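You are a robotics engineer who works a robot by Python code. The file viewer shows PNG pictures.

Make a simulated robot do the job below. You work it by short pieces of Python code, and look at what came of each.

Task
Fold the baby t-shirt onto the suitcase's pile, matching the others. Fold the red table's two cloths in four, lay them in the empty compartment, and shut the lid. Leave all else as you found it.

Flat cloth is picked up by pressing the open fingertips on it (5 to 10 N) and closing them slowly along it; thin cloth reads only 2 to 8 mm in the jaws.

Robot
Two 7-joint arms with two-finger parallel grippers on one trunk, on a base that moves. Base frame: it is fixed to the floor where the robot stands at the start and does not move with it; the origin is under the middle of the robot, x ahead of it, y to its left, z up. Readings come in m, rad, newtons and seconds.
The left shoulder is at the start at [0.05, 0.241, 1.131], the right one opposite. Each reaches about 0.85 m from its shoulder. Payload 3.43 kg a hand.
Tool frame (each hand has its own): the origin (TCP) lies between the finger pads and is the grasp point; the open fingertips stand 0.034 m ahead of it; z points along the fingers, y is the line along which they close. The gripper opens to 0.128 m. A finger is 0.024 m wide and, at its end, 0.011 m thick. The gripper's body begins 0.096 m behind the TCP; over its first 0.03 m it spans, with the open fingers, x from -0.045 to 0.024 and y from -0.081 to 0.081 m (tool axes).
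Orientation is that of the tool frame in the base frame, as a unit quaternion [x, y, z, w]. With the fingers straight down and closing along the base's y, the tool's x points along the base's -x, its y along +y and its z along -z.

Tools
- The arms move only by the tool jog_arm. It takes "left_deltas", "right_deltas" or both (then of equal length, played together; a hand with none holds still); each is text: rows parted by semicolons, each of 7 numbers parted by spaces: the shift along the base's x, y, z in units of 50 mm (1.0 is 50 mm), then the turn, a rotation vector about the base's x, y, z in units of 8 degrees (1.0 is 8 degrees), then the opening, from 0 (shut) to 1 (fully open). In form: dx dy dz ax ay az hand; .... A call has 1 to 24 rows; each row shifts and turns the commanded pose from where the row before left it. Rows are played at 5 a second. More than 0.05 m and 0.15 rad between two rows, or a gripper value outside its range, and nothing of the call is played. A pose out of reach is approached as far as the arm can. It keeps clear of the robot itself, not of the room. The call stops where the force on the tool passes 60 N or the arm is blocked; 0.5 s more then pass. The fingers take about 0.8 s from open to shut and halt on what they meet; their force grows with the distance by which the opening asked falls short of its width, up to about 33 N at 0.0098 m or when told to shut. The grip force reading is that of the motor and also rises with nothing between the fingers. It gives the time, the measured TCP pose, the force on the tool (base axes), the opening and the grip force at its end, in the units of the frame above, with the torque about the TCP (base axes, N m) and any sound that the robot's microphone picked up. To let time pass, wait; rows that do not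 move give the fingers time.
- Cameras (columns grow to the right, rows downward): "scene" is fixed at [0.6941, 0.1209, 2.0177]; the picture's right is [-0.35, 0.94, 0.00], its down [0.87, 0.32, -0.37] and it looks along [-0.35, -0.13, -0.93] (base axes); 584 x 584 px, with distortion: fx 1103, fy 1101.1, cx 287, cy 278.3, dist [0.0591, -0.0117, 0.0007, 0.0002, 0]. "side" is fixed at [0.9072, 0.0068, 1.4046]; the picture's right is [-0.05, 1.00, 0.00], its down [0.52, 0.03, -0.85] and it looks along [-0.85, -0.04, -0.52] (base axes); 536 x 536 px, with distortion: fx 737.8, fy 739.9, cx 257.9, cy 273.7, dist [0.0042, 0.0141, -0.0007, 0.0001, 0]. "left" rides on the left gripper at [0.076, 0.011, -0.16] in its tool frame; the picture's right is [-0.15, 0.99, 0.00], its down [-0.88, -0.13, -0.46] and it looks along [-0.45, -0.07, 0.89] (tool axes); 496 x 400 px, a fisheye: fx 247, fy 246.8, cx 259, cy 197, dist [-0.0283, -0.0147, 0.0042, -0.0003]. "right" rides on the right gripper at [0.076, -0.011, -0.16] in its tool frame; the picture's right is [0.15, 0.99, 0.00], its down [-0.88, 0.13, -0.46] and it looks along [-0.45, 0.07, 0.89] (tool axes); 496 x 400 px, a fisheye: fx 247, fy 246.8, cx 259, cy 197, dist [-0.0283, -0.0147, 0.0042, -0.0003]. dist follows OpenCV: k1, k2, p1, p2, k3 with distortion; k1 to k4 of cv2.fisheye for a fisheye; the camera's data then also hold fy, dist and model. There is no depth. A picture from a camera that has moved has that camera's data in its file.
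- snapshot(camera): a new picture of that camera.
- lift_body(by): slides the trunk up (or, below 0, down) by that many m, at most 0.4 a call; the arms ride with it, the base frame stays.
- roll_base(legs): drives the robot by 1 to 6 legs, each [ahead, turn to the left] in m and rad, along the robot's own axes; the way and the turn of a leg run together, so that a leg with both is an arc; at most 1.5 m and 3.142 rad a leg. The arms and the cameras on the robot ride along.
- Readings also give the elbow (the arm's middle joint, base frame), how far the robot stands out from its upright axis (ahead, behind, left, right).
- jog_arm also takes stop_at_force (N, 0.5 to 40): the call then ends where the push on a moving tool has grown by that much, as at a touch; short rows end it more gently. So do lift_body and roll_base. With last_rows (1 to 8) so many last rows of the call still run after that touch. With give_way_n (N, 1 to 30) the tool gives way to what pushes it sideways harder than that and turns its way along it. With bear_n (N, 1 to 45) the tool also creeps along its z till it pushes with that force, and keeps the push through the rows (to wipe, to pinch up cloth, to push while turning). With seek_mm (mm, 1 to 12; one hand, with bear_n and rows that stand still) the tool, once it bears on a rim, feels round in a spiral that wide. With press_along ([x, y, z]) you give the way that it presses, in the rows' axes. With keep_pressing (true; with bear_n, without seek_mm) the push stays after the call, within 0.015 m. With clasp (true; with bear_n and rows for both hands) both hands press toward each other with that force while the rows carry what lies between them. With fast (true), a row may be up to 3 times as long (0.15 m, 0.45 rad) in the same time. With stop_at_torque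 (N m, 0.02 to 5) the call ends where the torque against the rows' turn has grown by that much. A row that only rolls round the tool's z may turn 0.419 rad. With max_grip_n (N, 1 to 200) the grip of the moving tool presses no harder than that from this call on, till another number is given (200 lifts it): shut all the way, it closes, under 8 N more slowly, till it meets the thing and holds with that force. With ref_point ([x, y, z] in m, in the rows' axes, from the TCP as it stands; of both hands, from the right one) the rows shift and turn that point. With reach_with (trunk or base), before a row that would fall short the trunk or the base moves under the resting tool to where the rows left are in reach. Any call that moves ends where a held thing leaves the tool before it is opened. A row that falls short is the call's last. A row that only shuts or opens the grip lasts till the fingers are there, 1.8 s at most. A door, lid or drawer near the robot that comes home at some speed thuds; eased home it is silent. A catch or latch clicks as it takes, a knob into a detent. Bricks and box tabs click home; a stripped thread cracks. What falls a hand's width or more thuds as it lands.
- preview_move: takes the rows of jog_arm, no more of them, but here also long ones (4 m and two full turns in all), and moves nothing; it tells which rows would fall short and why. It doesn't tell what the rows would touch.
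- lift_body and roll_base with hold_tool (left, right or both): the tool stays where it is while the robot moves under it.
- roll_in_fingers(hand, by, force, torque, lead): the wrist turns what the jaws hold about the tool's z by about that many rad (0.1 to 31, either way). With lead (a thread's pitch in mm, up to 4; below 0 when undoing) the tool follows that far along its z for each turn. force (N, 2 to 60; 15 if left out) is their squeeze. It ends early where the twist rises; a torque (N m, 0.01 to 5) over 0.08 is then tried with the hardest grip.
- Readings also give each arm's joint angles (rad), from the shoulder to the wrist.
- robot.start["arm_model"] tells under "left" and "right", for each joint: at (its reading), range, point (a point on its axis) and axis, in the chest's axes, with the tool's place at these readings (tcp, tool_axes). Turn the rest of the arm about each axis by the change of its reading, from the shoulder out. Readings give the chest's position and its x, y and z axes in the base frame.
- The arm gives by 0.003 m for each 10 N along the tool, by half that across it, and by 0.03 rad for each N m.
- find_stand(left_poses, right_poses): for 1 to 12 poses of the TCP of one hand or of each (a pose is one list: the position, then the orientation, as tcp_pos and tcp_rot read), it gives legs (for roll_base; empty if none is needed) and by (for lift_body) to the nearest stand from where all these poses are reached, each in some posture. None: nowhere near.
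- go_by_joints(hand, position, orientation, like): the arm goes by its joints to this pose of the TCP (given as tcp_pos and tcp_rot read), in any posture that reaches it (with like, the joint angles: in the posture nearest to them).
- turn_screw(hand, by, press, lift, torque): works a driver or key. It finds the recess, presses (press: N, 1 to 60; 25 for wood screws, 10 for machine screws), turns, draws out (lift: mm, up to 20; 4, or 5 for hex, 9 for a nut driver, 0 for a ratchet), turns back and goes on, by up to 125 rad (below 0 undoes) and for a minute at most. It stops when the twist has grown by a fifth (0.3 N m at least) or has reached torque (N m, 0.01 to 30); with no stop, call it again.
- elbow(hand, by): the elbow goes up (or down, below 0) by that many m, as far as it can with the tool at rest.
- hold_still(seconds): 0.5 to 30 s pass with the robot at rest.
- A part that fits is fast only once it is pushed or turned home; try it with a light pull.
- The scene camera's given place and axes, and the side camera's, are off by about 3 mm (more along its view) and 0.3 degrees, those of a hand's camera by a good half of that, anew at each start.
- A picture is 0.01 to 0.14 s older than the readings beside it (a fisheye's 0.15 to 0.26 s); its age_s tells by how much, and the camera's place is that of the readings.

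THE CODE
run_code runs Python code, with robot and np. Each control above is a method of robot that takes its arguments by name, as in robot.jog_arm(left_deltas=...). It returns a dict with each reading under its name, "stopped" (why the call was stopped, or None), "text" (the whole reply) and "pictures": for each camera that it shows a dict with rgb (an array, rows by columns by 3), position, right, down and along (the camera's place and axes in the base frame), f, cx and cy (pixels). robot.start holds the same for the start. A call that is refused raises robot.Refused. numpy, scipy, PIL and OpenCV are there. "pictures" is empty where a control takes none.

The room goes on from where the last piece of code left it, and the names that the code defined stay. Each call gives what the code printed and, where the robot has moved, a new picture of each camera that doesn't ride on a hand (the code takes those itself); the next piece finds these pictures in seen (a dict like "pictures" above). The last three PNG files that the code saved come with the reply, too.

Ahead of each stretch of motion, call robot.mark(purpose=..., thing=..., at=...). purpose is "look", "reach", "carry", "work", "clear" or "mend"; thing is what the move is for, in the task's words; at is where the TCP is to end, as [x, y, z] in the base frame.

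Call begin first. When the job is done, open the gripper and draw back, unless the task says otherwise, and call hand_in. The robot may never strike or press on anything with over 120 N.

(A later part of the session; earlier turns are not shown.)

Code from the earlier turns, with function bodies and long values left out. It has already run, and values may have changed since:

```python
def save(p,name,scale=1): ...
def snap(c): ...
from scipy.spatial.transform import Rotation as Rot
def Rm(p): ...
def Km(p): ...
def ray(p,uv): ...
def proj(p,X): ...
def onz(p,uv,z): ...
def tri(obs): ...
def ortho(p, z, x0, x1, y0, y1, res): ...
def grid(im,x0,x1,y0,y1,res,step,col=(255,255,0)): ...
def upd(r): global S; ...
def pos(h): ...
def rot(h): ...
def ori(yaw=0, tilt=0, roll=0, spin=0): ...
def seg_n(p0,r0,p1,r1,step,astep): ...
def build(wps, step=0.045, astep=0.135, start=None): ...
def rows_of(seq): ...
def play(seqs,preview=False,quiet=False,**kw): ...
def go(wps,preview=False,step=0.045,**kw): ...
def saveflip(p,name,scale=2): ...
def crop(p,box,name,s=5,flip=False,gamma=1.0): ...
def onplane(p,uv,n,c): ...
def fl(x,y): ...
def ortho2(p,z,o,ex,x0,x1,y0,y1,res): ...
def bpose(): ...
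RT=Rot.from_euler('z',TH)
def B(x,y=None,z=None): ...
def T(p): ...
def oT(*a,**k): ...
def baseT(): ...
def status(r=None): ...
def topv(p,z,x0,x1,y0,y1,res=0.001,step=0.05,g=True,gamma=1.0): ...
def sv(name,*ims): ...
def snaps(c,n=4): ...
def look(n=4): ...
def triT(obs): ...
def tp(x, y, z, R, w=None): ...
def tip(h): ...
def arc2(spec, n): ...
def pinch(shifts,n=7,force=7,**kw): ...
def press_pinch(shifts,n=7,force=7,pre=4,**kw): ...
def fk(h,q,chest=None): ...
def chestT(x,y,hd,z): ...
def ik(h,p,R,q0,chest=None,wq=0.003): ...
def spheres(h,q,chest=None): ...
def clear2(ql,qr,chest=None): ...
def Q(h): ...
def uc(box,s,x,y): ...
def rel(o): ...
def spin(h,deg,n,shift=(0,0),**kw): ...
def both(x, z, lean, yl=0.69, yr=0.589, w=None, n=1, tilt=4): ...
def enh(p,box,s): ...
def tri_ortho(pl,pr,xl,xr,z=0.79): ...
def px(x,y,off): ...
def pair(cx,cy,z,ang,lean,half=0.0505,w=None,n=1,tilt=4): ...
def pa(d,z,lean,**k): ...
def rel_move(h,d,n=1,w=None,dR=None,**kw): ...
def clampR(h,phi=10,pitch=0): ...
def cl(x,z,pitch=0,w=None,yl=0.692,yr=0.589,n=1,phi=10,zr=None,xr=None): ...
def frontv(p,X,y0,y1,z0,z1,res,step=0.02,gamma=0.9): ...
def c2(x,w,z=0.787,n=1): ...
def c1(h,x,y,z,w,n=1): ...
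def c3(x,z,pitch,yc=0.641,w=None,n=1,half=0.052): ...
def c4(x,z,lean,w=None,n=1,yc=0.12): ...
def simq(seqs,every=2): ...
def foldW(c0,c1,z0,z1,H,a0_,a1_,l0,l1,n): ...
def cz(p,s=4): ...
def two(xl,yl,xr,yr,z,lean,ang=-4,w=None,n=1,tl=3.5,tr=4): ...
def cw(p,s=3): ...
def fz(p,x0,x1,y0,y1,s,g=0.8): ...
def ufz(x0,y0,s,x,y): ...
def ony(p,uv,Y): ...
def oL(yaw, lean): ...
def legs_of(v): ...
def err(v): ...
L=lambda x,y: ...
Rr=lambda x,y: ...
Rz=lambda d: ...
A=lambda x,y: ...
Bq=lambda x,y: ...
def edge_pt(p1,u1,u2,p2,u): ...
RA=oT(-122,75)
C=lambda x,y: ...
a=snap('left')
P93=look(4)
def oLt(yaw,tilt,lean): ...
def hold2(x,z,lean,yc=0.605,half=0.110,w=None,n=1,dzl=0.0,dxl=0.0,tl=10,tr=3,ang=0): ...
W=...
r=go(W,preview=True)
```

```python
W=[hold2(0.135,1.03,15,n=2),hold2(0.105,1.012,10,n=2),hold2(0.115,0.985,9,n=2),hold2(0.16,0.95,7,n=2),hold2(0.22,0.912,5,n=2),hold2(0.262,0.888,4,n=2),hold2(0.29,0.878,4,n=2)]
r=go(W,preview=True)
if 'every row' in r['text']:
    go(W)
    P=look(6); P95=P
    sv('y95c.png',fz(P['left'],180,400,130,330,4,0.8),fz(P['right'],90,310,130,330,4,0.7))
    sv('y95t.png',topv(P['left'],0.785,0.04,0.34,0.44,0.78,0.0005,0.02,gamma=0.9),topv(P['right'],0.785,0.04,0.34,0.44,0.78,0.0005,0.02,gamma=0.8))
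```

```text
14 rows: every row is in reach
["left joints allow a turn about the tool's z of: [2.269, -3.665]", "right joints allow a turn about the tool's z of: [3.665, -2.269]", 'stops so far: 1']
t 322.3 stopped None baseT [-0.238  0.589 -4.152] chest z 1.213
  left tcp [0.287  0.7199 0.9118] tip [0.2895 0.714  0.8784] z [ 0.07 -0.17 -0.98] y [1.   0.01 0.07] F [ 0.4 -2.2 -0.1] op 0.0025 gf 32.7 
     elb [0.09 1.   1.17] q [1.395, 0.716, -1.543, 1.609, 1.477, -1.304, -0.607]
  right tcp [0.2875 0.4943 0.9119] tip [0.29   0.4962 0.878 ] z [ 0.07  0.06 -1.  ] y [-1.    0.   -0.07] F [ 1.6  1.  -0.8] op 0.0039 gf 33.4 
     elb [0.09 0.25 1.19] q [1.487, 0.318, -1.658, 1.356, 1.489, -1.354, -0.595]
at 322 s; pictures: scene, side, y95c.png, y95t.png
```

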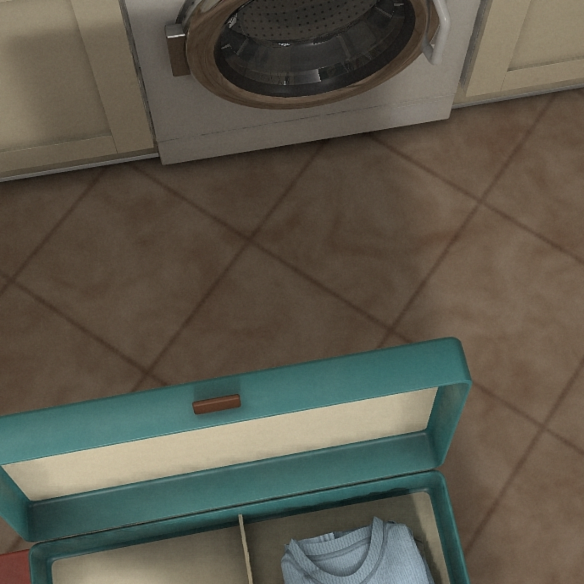

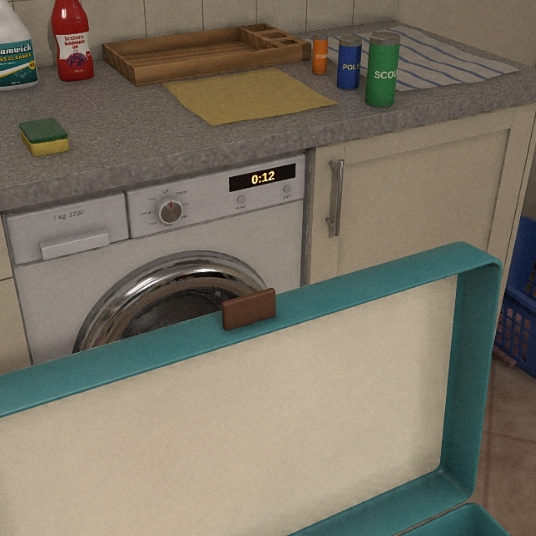

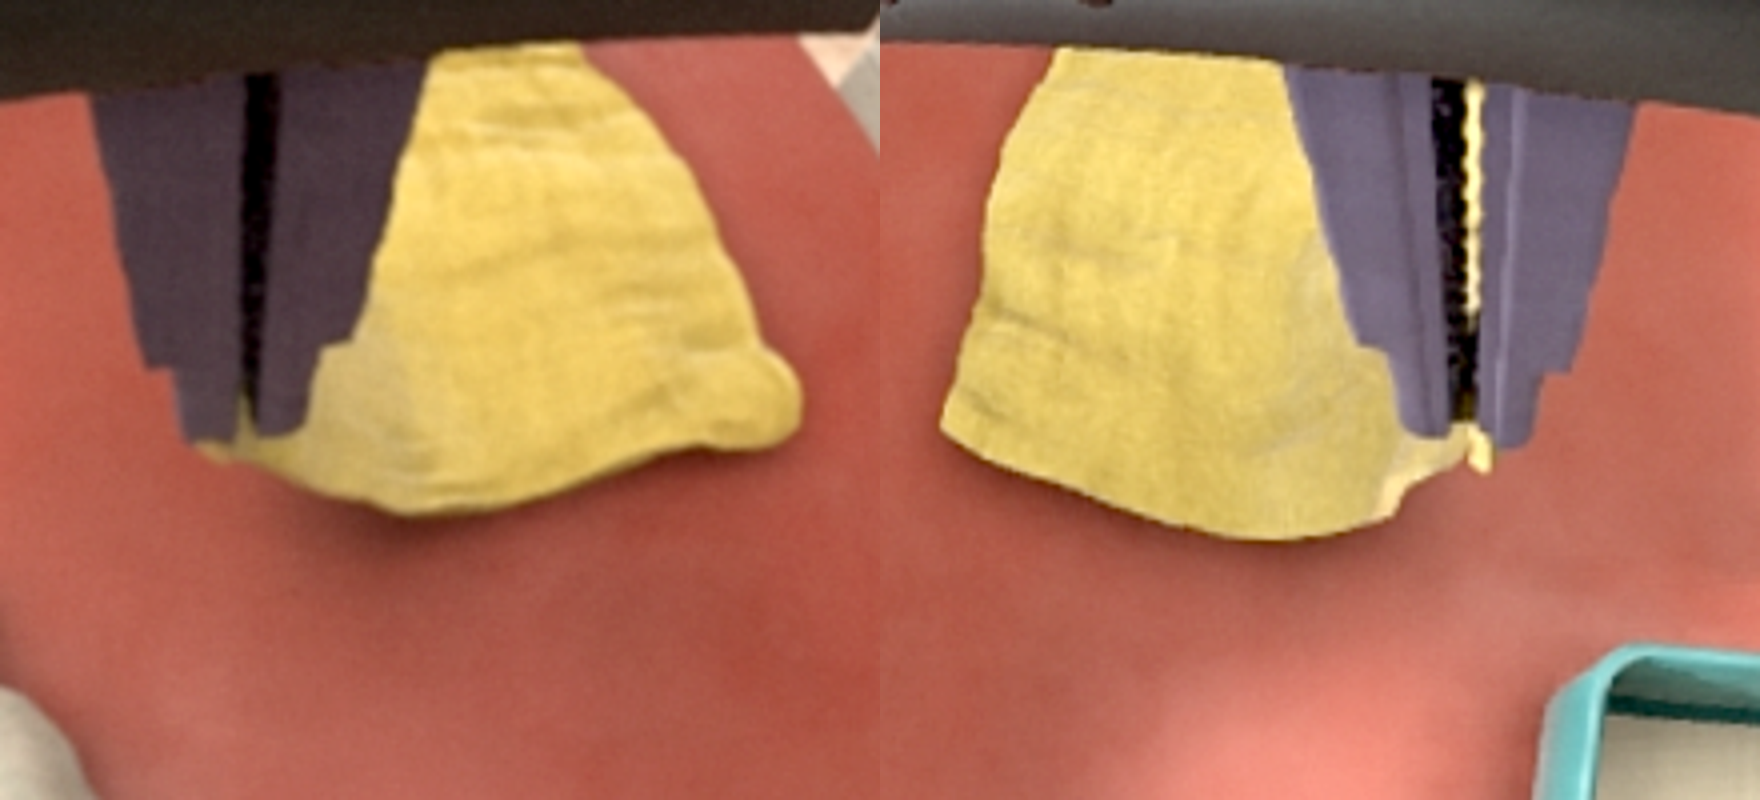

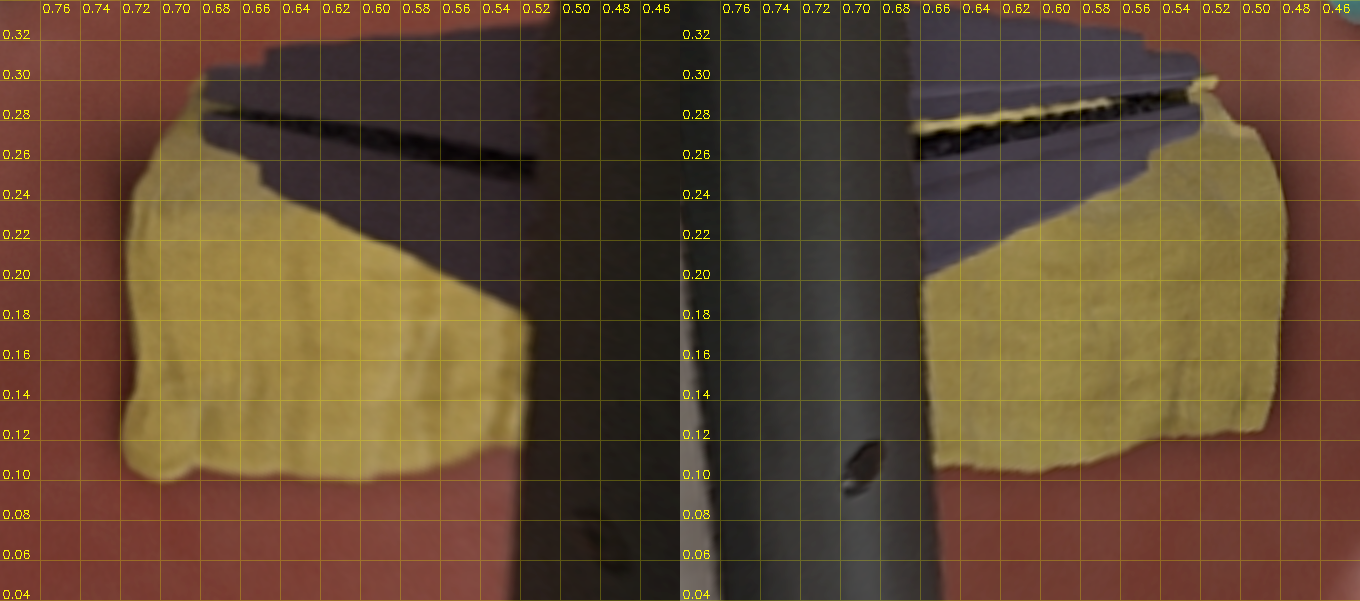

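```python
robot.mark(purpose='work',thing='yellow cloth',at=B(0.105,0.715,0.83).tolist())
W=[hold2(0.255,0.872,8,dzl=0.006,dxl=-0.008,n=1),hold2(0.215,0.86,13,dzl=0.008,dxl=-0.016,n=2),hold2(0.178,0.838,19,dzl=0.006,dxl=-0.021,n=2),hold2(0.154,0.815,24,dzl=0.003,dxl=-0.023,n=2),hold2(0.144,0.799,27,dzl=0.001,dxl=-0.023,n=2)]
Wr=[hold2(0.140,0.800,27,dxl=-0.02,w=0.018,n=2),hold2(0.115,0.803,24,dzl=0.012,dxl=-0.008,w=0.022,n=3),hold2(0.10,0.83,18,dzl=0.005,dxl=0.005,w=0.03,n=2)]
r=go(W+Wr,preview=True)
if 'every row' in r['text']:
    go(W)
    P=look(6); P96=P
    sv('y96c.png',fz(P['left'],130,350,130,330,4,0.8),fz(P['right'],140,360,130,330,4,0.7))
    sv('y96t.png',topv(P['left'],0.79,0.04,0.30,0.44,0.78,0.0005,0.02,gamma=0.9),topv(P['right'],0.79,0.04,0.30,0.44,0.78,0.0005,0.02,gamma=0.8))
```

```text
16 rows: every row is in reach
["left joints allow a turn about the tool's z of: [3.665, -4.363]", "right joints allow a turn about the tool's z of: [4.014, -3.84]", 'stops so far: 1']
t 324.7 stopped None baseT [-0.238  0.589 -4.152] chest z 1.2118
  left tcp [0.1058 0.7204 0.8302] tip [0.1209 0.7144 0.8003] z [ 0.44 -0.18 -0.88] y [0.89 0.   0.45] F [ 1.9 -3.7  1. ] op 0.0025 gf 32.7 
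     elb [0.01 1.06 1.11] q [1.028, 0.948, -1.82, 2.417, 0.332, -1.269, 0.171]
  right tcp [0.1279 0.4939 0.8297] tip [0.1432 0.4958 0.7994] z [ 0.45  0.06 -0.89] y [-0.89 -0.   -0.45] F [ 2.6 -0.   0.4] op 0.0039 gf 32.7 
     elb [0.05 0.19 1.13] q [1.293, 0.499, -1.963, 2.187, 0.569, -1.354, 0.265]
at 325 s; pictures: scene, side, y96c.png, y96t.png
```

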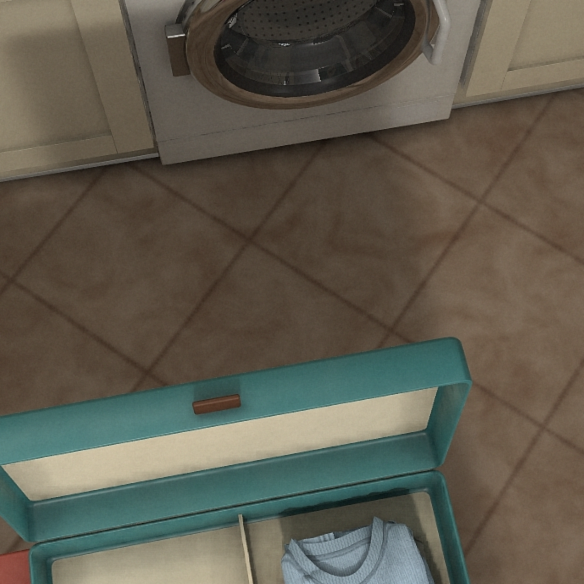

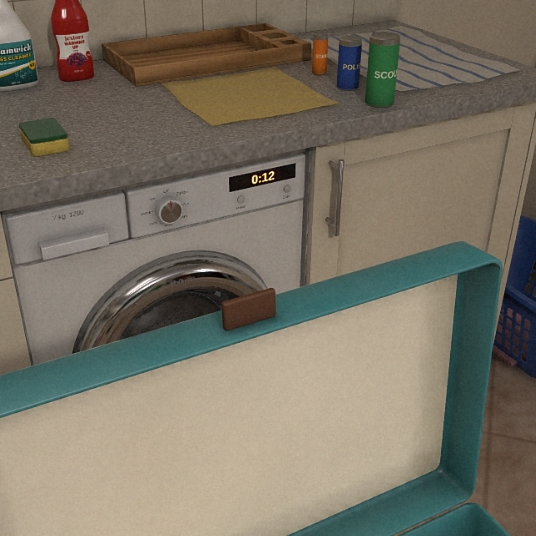

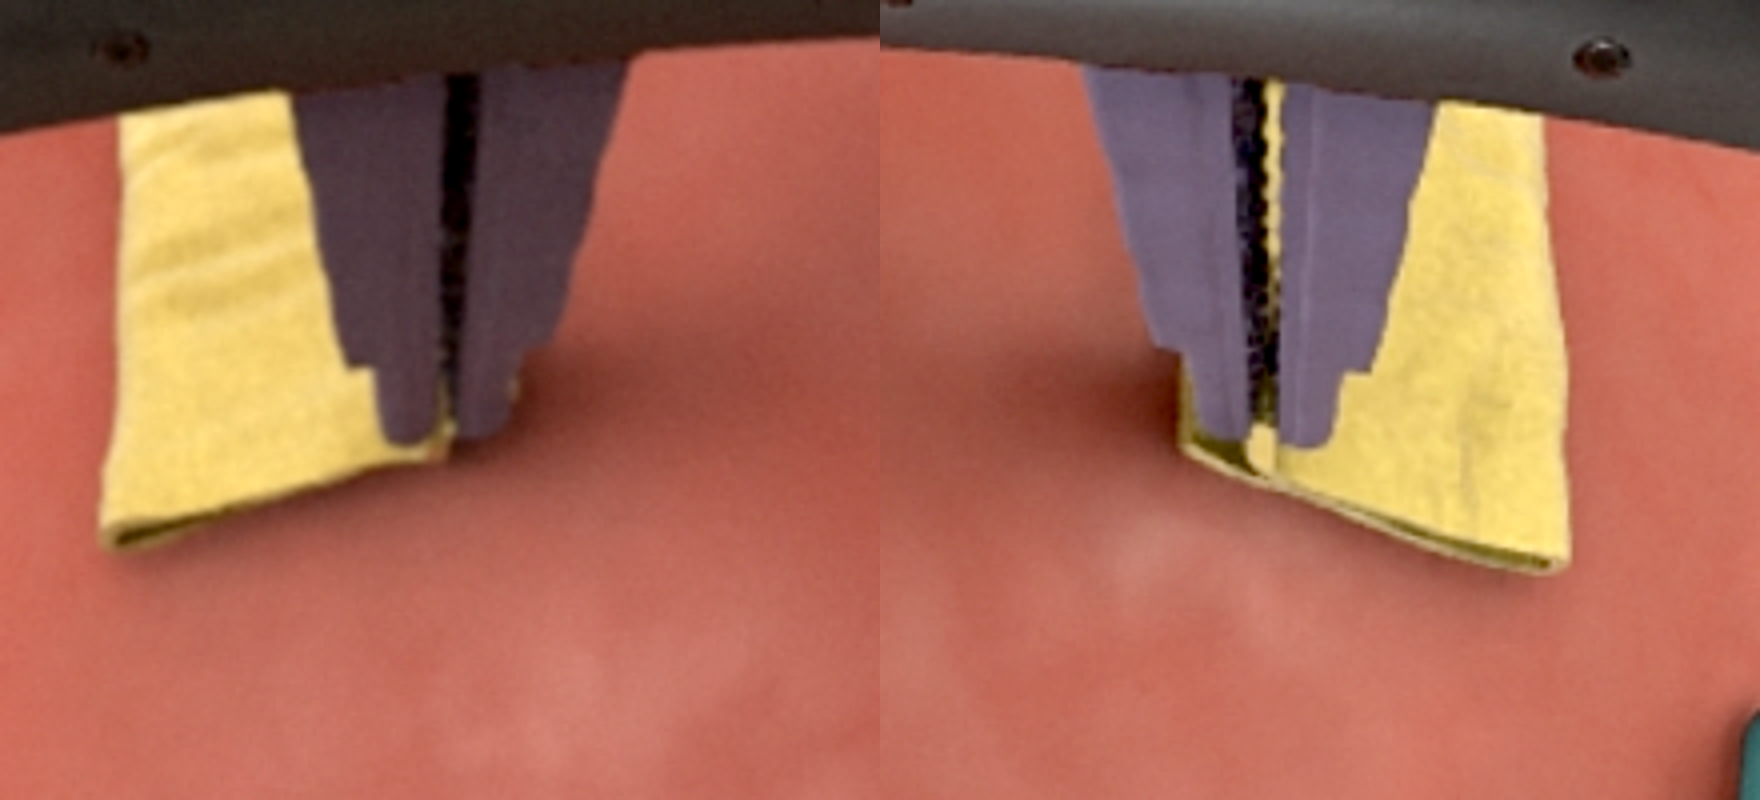

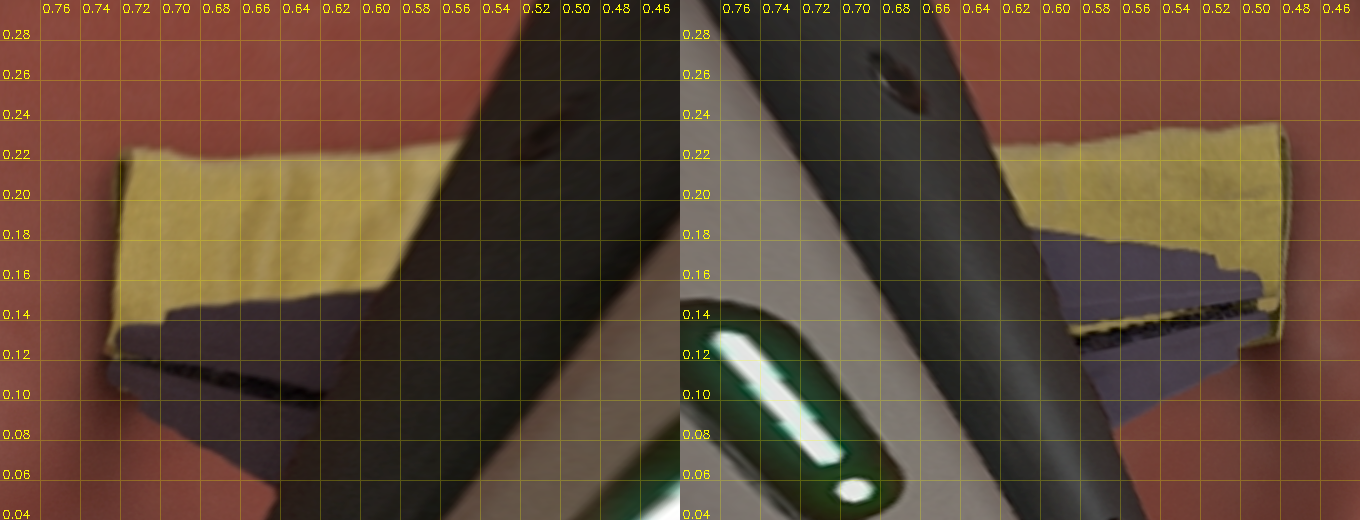

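```python
robot.mark(purpose='clear',thing='yellow cloth',at=B(0.10,0.76,0.93).tolist())
W=Wr+[{'left':tp(0.10,0.77,0.91,oLt(-75,28,8),0.05),'right':tp(0.13,0.52,0.895,oLt(50,6,12),0.06),'n':4}]
print(simq(build(W),every=3)); r=go(W,preview=True)
if 'every row' in r['text']:
    go(W)
    P=look(6); P97=P
    sv('y97c.png',fz(P['left'],130,350,130,330,4,0.8),fz(P['right'],140,360,130,330,4,0.7))
    sv('y97t.png',topv(P['left'],0.79,0.04,0.30,0.44,0.78,0.0005,0.02,gamma=0.9),topv(P['right'],0.79,0.04,0.30,0.44,0.78,0.0005,0.02,gamma=0.8))
```

```text
[(1, 0.159, np.float64(0.0)), (4, 0.159, np.float64(0.0)), (7, 0.158, np.float64(0.0)), (10, 0.199, np.float64(0.003)), (13, 0.214, np.float64(0.0)), (13, 0.214, np.float64(0.0))]
13 rows: left hand would fall short: row 10 (row 10: joint 4 at its end (1 is at the shoulder); short by 0.009 m and 0.035 rad; another posture of the arm reaches the last pose; with reach_with the robot looks for a place from which the rows are in reach)
at 325 s; pictures: scene, side
```

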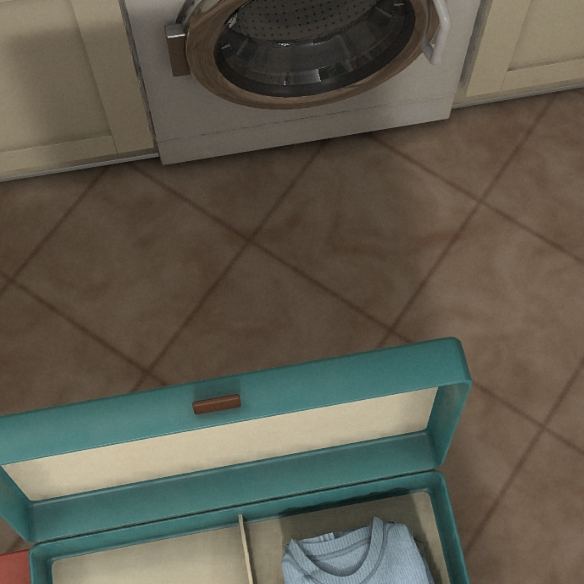

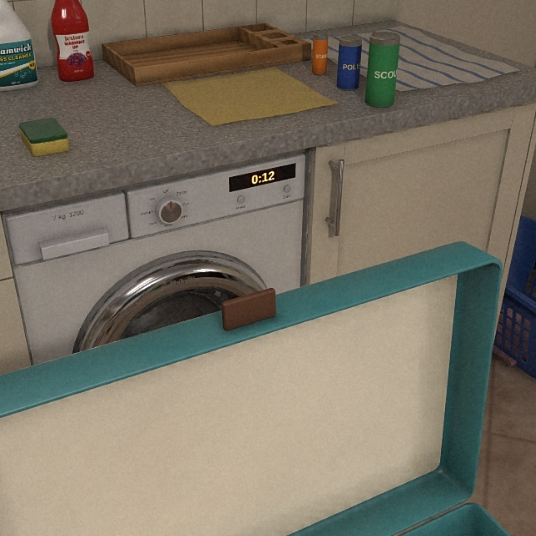

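```python
W=Wr+[{'left':tp(0.16,0.79,0.91,oLt(-82,32,4),0.06),'right':tp(0.14,0.55,0.895,oLt(35,6,10),0.07),'n':4}]
r=go(W,preview=True)
if 'every row' in r['text']:
    go(W)
    P=look(6); P97=P
    sv('y97c.png',fz(P['left'],130,350,130,330,4,0.8),fz(P['right'],120,340,130,330,4,0.7))
    sv('y97t.png',topv(P['left'],0.79,0.04,0.30,0.44,0.78,0.0005,0.02,gamma=0.9),topv(P['right'],0.79,0.04,0.30,0.44,0.78,0.0005,0.02,gamma=0.8))
```

```text
15 rows: every row is in reach
["left joints allow a turn about the tool's z of: [2.094, -3.665]", "right joints allow a turn about the tool's z of: [2.269, -4.189]", 'stops so far: 1']
t 328.6 stopped None baseT [-0.238  0.589 -4.152] chest z 1.2126
  left tcp [0.1558 0.8091 0.938 ] tip [0.1604 0.7914 0.9093] z [ 0.13 -0.52 -0.84] y [0.99 0.13 0.07] F [ 2.  -1.9  0. ] op 0.0596 gf 0.0 
     elb [-0.1   1.13  1.2 ] q [1.292, 1.456, -1.55, 2.162, 1.749, -0.904, -0.813]
  right tcp [0.1322 0.5472 0.9275] tip [0.1407 0.5491 0.8946] z [ 0.25  0.06 -0.97] y [-0.57  0.82 -0.1 ] F [ 0.3 -1.9 -0.7] op 0.07 gf 0.1 
     elb [0.07 0.23 1.13] q [1.299, 0.361, -1.513, 2.082, 1.077, -1.616, 0.991]
at 329 s; pictures: scene, side, y97c.png, y97t.png
```

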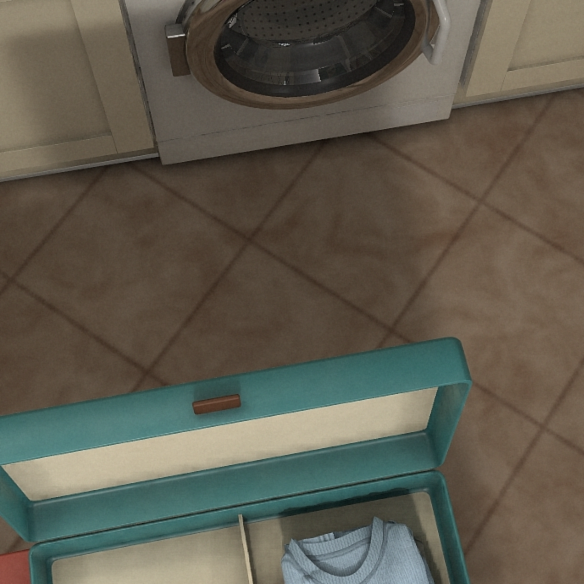

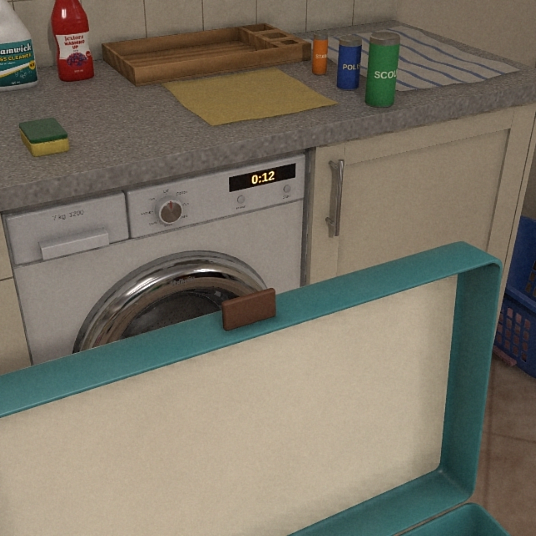

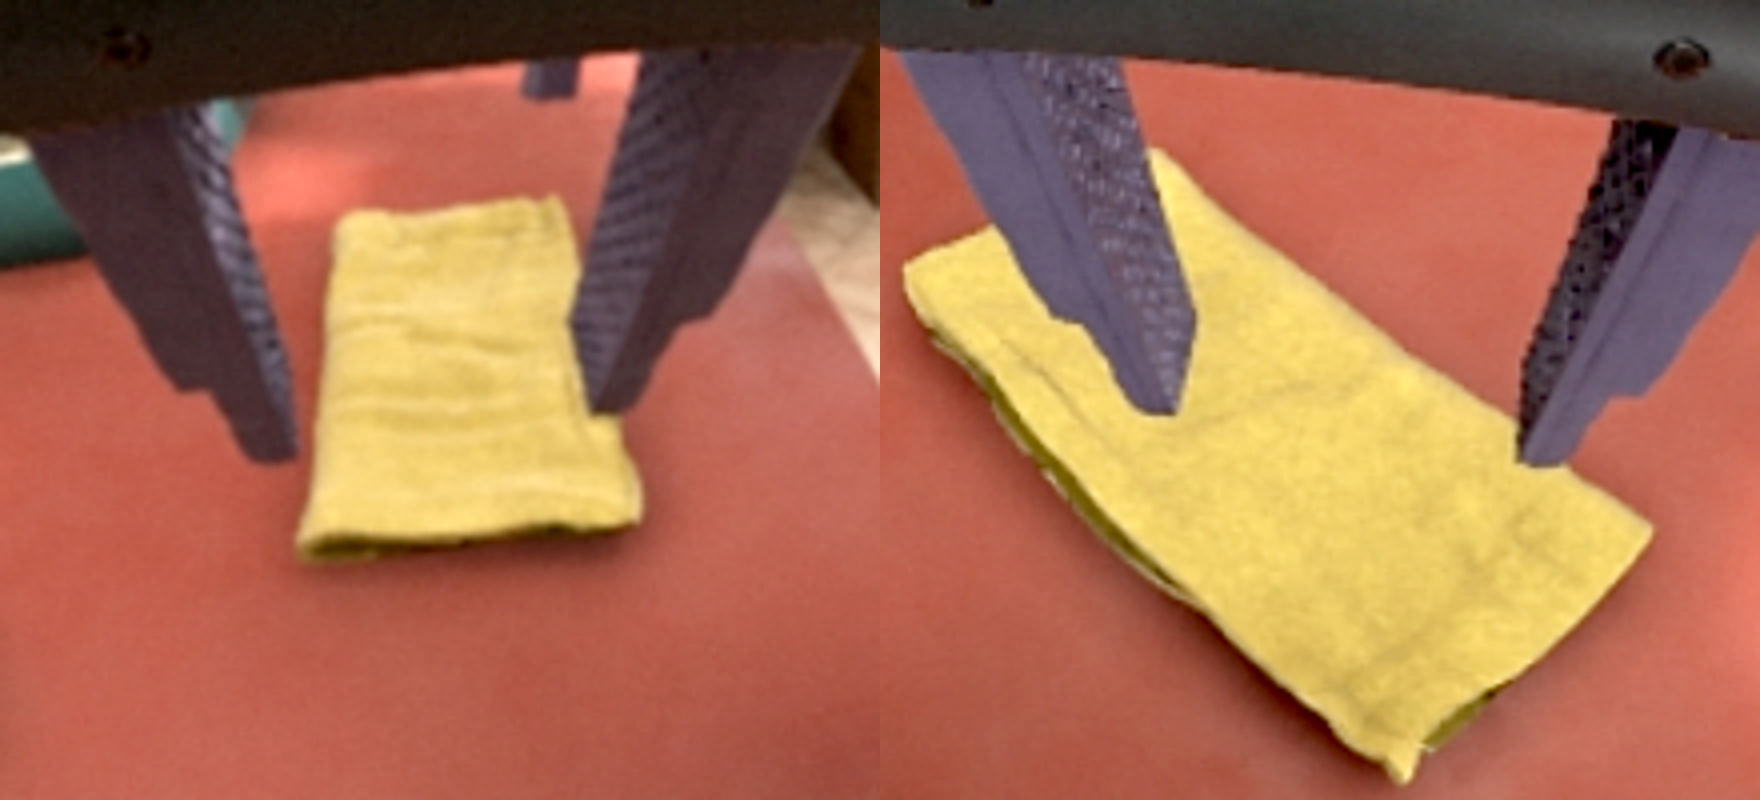

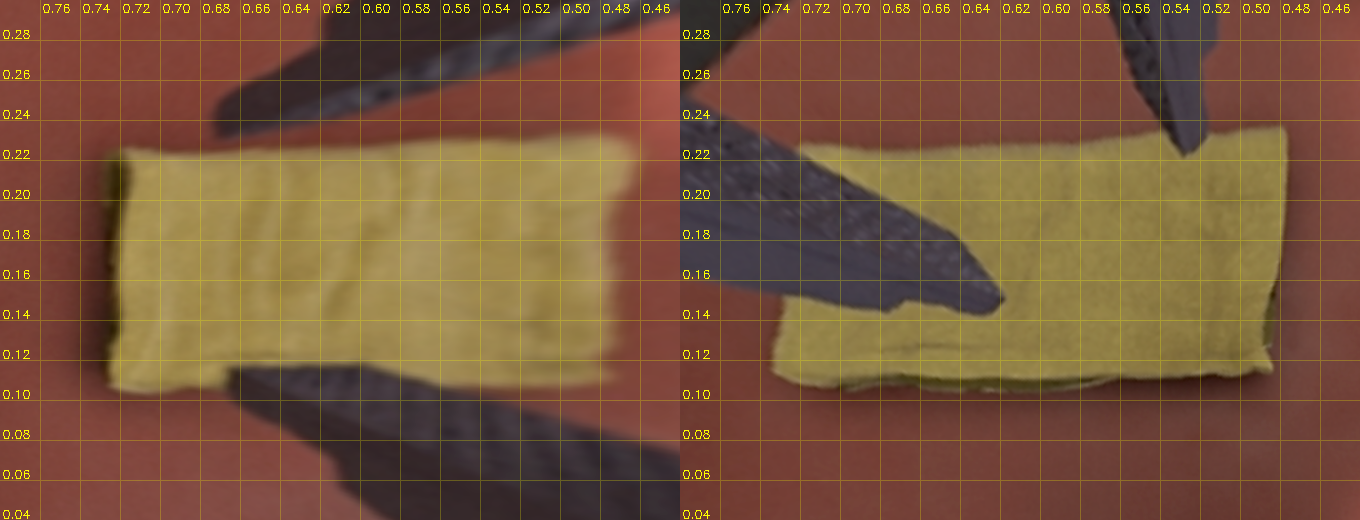

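```python
robot.mark(purpose='work',thing='yellow cloth',at=B(0.164,0.6015,0.822).tolist())
RC=oT(2.4,0)
W=[{'right':tp(0.164,0.6015,0.825,RC,0.08),'n':4},{'right':tp(0.164,0.6015,0.7905,RC,0.08),'n':3}]
go(W,quiet=True)
press_pinch({'right':(0,0)},n=11,force=10,pre=4)
P=look(6); P98=P
sv('y98c.png',fz(P['left'],130,350,130,330,4,0.8),fz(P['right'],120,340,130,330,4,0.7))
sv('y98t.png',topv(P['left'],0.79,0.04,0.30,0.44,0.78,0.0005,0.02,gamma=0.9),topv(P['right'],0.79,0.04,0.30,0.44,0.78,0.0005,0.02,gamma=0.8))
```

```text
["right joints allow a turn about the tool's z of: [2.269, -4.363]", 'stops so far: 1']
["right joints allow a turn about the tool's z of: [2.269, -4.363]", 'stops so far: 1']
t 335.7 stopped None baseT [-0.238  0.589 -4.152] chest z 1.2118
  left tcp [0.1549 0.8088 0.9383] tip [0.1594 0.7911 0.9096] z [ 0.13 -0.52 -0.84] y [0.99 0.13 0.07] F [ 2.  -1.3 -0.2] op 0.0596 gf 0.1 
     elb [-0.1   1.13  1.2 ] q [1.293, 1.457, -1.548, 2.164, 1.747, -0.906, -0.81]
  right tcp [0.1646 0.6019 0.8209] tip [0.1649 0.6019 0.7869] z [ 0.01 -0.   -1.  ] y [-0.04  1.   -0.  ] F [ 1.6 -2.  10.3] op 0.0116 gf 31.4 
     elb [0.07 0.32 1.07] q [1.107, 0.094, -1.515, 1.491, 1.1, -1.541, 1.274]
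at 336 s; pictures: scene, side, y98c.png, y98t.png
```

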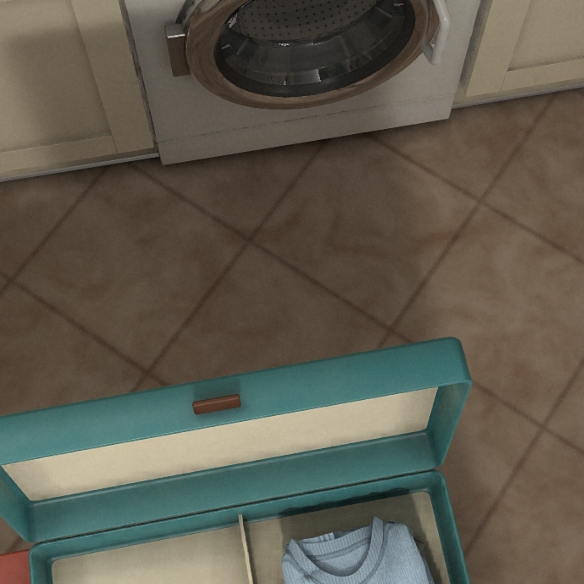

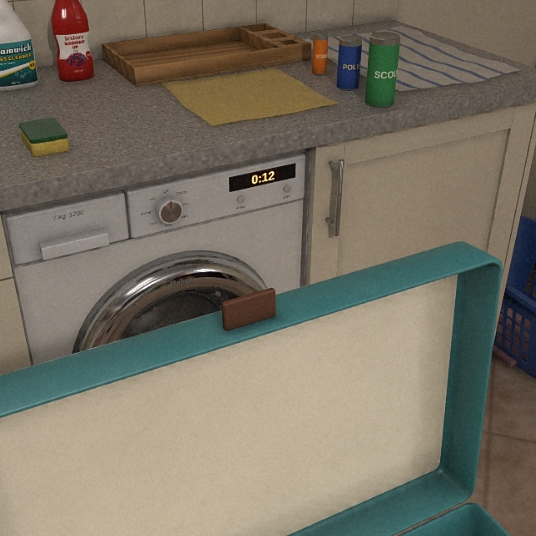

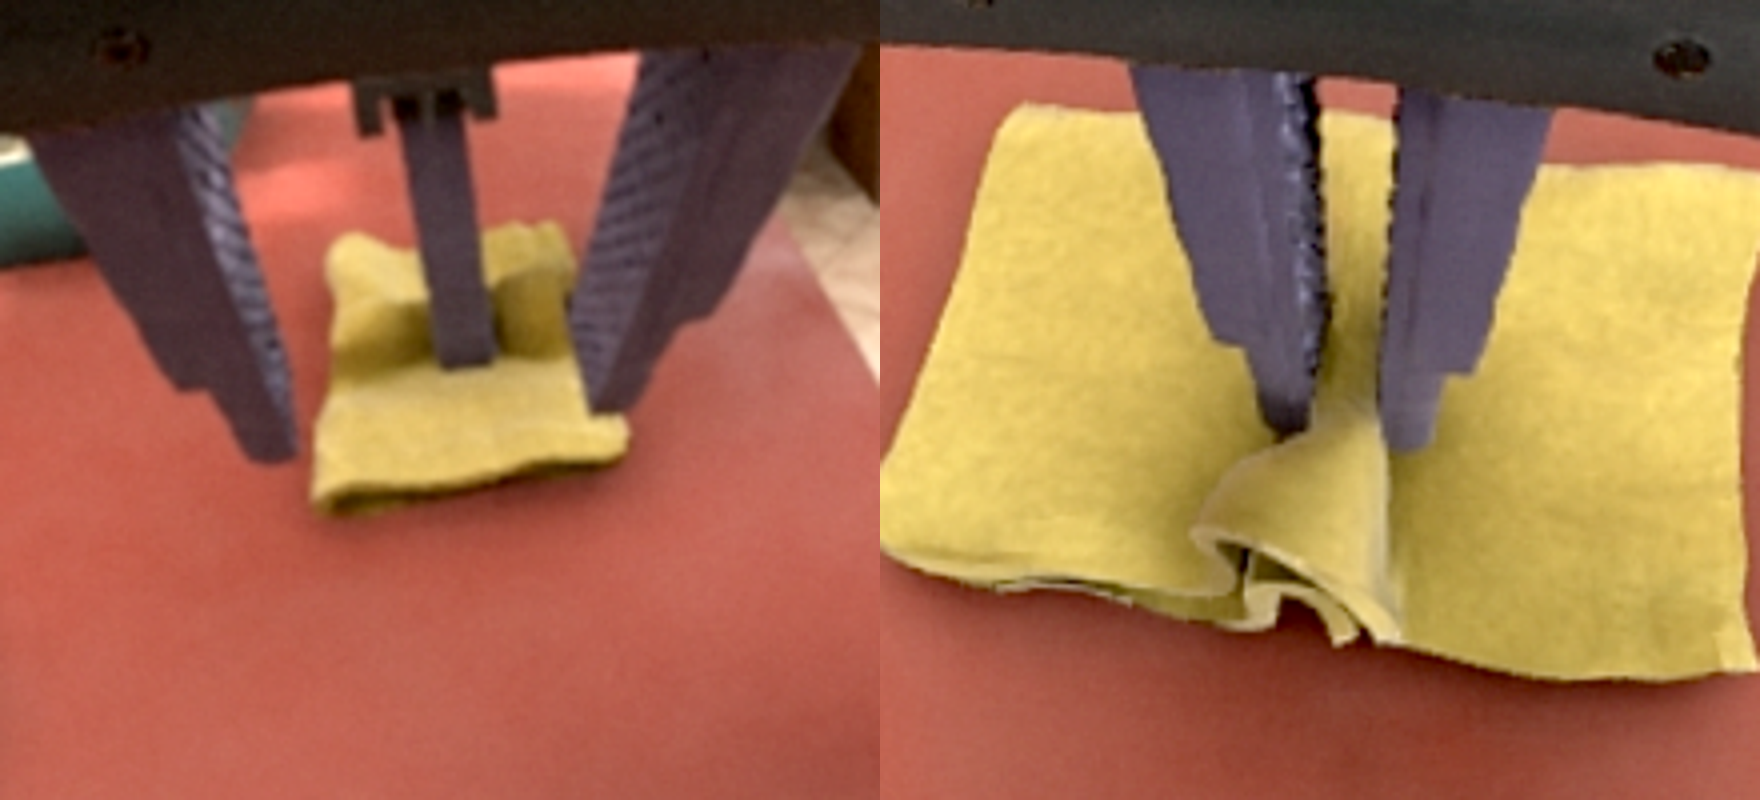

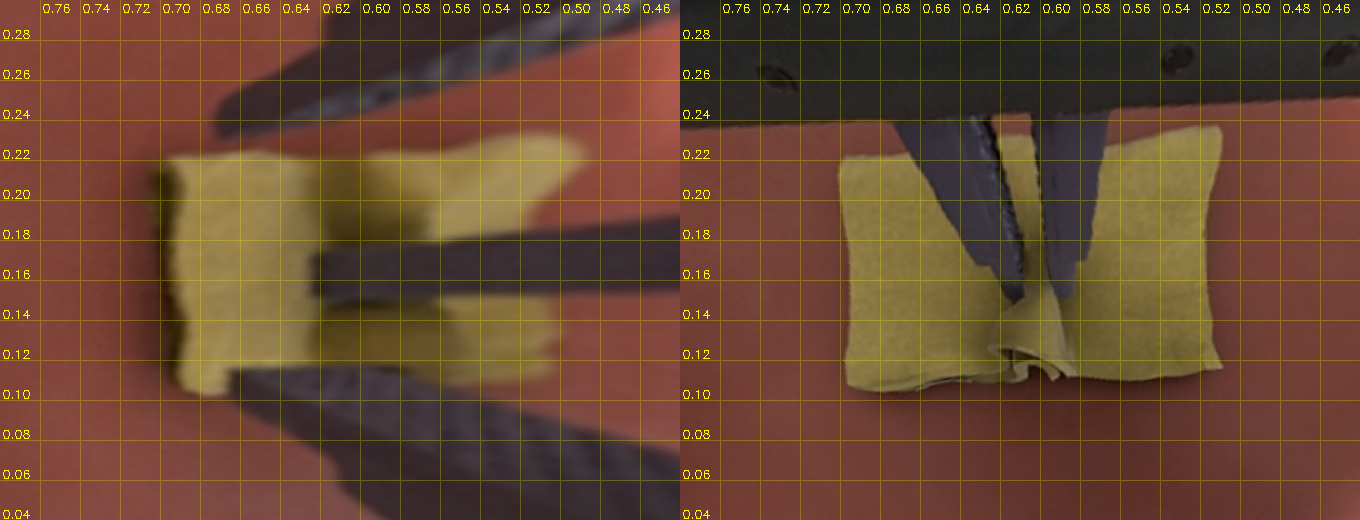

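```python
robot.mark(purpose='carry',thing='yellow cloth',at=B(0.415,0.34,0.83).tolist())
W=[{'right':tp(0.165,0.602,0.83,oL(2.4,0)),'n':2},{'right':tp(0.175,0.595,0.905,oL(10,4)),'n':3},{'right':tp(0.27,0.49,0.965,oL(45,14))},{'right':tp(0.42,0.37,0.965,oL(80,28))},{'right':tp(0.505,0.34,0.925,oL(90,36))}]
WL=[{'right':tp(0.522,0.34,0.882,oL(90,38)),'n':2},{'right':tp(0.503,0.34,0.860,oL(90,38)),'n':2},{'right':tp(0.478,0.34,0.838,oL(90,37)),'n':2},{'right':tp(0.453,0.34,0.818,oL(90,36)),'n':2},{'right':tp(0.433,0.34,0.804,oL(90,35)),'n':2}]
r=go(W+WL,preview=True)
if 'every row' in r['text']:
    go(W)
    P=look(3); P99=P
    saveflip(P['right'],'y99r.png')
```

```text
28 rows: every row is in reach
["right joints allow a turn about the tool's z of: [4.712, -2.094]", 'stops so far: 1']
t 340.0 stopped None baseT [-0.238  0.589 -4.152] chest z 1.2116
  left tcp [0.1555 0.8088 0.938 ] tip [0.1602 0.7912 0.9093] z [ 0.14 -0.52 -0.84] y [0.99 0.13 0.08] F [ 2.4 -2.2  0.4] op 0.0596 gf 0.1 
     elb [-0.1   1.13  1.2 ] q [1.295, 1.457, -1.548, 2.164, 1.749, -0.906, -0.81]
  right tcp [0.4843 0.3383 0.9467] tip [0.5044 0.338  0.9193] z [ 0.59 -0.01 -0.81] y [-0.81  0.   -0.59] F [ 1.8 -0.9 -1.8] op 0.011 gf 30.1 
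     elb [0.07 0.22 1.16] q [1.384, 0.417, -1.459, 0.984, 1.052, -0.965, -0.955]
at 340 s; pictures: scene, side, y99r.png
```

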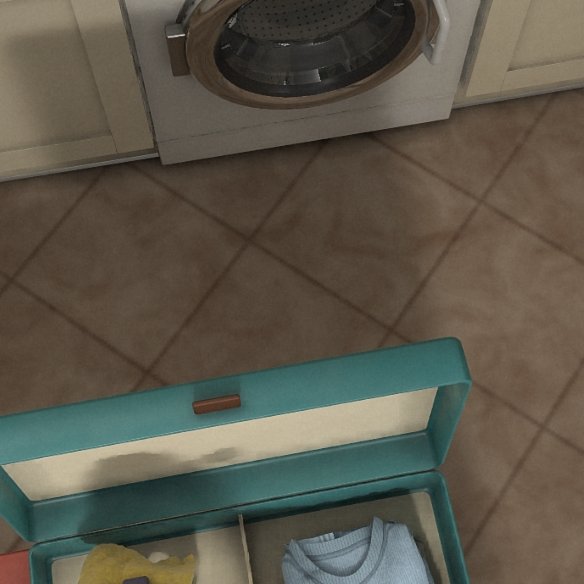

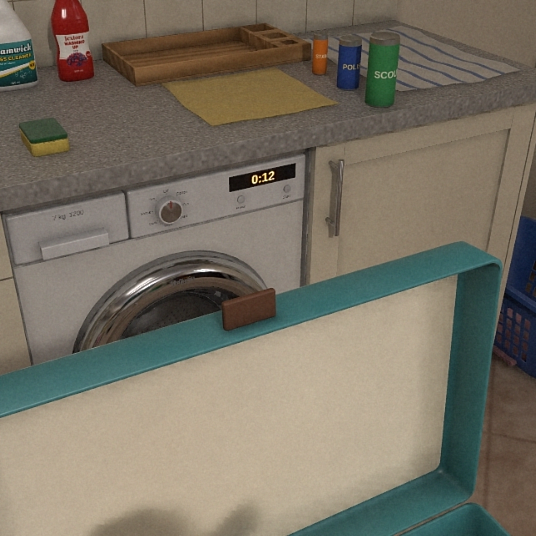

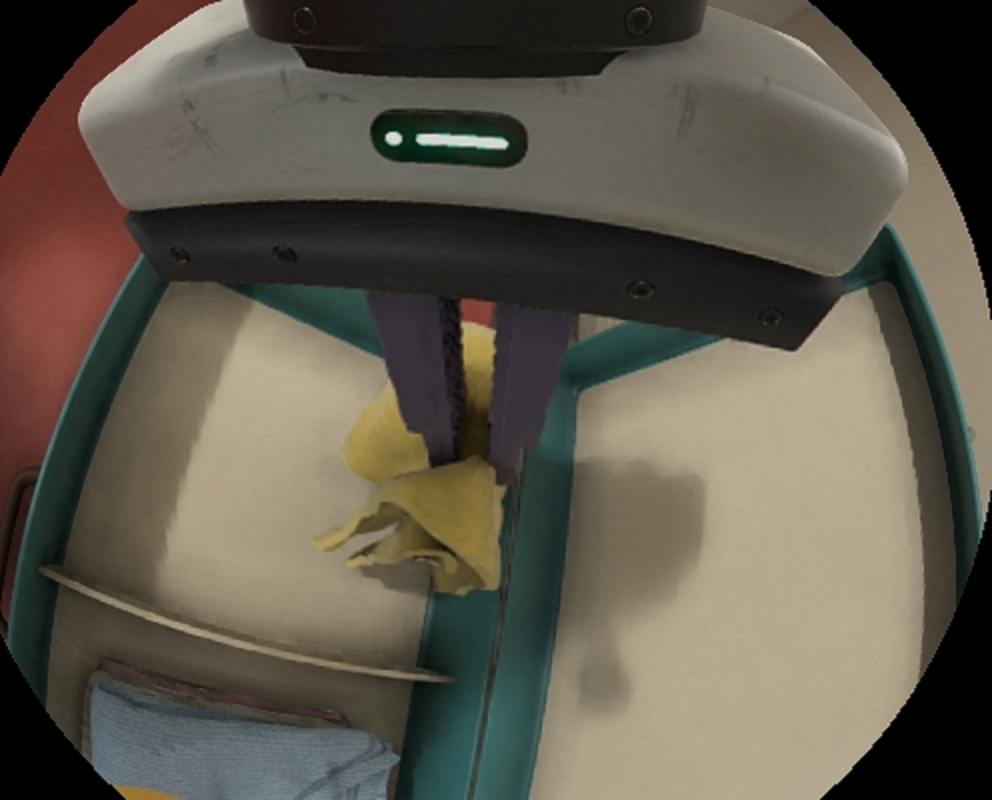

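```python
P=look(6); pr=P['right']
sv('y100r.png',fz(pr,145,275,150,310,6,0.7))
for n,a in [('near outer',(316,543)),('near inner',(350,565)),('near closed',(345,455)),('far',(440,592)),('far2',(497,588))]:
    print(n,[T(onz(pr,[fl(*a)],z)[0]).round(3) for z in (0.83,0.85,0.87)])
sc=snap('scene'); print([T(onz(sc,[uv],z)[0]).round(3) for uv in [(105,545),(193,557),(80,575)] for z in (0.85,0.88)])
```

```text
near outer [array([0.474, 0.296, 0.83 ]), array([0.468, 0.293, 0.85 ]), array([0.462, 0.291, 0.87 ])]
near inner [array([0.495, 0.289, 0.83 ]), array([0.488, 0.287, 0.85 ]), array([0.48 , 0.285, 0.87 ])]
near closed [array([0.478, 0.348, 0.83 ]), array([0.472, 0.341, 0.85 ]), array([0.466, 0.335, 0.87 ])]
far [array([0.554, 0.286, 0.83 ]), array([0.542, 0.285, 0.85 ]), array([0.53 , 0.283, 0.87 ])]
far2 [array([0.596, 0.296, 0.83 ]), array([0.581, 0.294, 0.85 ]), array([0.565, 0.291, 0.87 ])]
[array([0.568, 0.368, 0.85 ]), array([0.563, 0.364, 0.88 ]), array([0.539, 0.281, 0.85 ]), array([0.535, 0.279, 0.88 ]), array([0.543, 0.397, 0.85 ]), array([0.538, 0.392, 0.88 ])]
at 342 s; pictures: y100r.png
```

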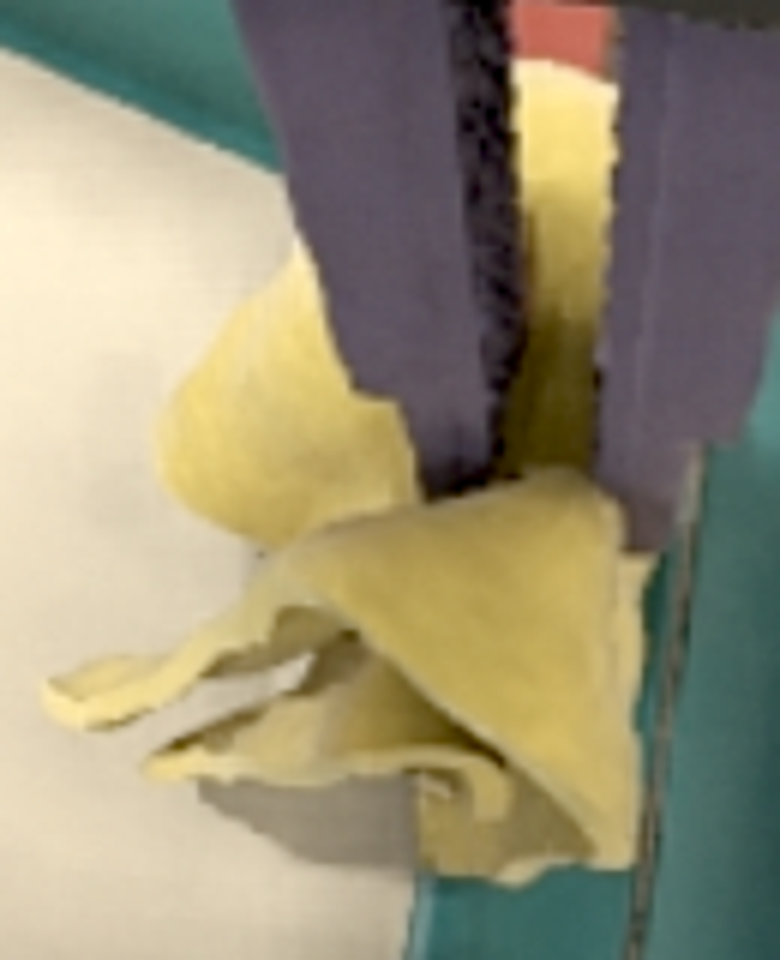

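```python
WL=[{'right':tp(0.522,0.34,0.89,oL(90,52)),'n':3},{'right':tp(0.525,0.34,0.868,oL(90,56)),'n':2},{'right':tp(0.495,0.34,0.862,oL(90,54)),'n':2},{'right':tp(0.47,0.34,0.853,oL(90,49)),'n':2}]
r=go(WL,preview=True)
if 'every row' in r['text']:
    go(WL)
    P=look(4); pr=P['right']
    sv('y101r.png',fz(pr,135,295,150,320,6,0.7))
    for n,a in [('tip',(470,470))]: pass
    sv('y101t.png',topv(pr,0.79,0.33,0.60,0.22,0.46,0.0004,0.02,gamma=0.8))
```

```text
9 rows: every row is in reach
["right joints allow a turn about the tool's z of: [4.887, -3.491]", 'stops so far: 1']
t 343.7 stopped None baseT [-0.238  0.589 -4.152] chest z 1.2122
  left tcp [0.1553 0.8089 0.938 ] tip [0.1599 0.7912 0.9093] z [ 0.14 -0.52 -0.84] y [0.99 0.13 0.08] F [ 2.8 -2.1  0. ] op 0.0596 gf 0.1 
     elb [-0.1   1.13  1.2 ] q [1.293, 1.456, -1.548, 2.164, 1.747, -0.904, -0.81]
  right tcp [0.4445 0.3411 0.8755] tip [0.4702 0.3411 0.8533] z [ 0.76 -0.   -0.65] y [-0.65  0.   -0.76] F [ 3.2 -1.8 -1.4] op 0.0108 gf 28.4 
     elb [0.03 0.17 1.11] q [1.159, 0.586, -1.501, 1.318, 0.511, -0.759, -0.476]
at 344 s; pictures: scene, side, y101r.png, y101t.png
```

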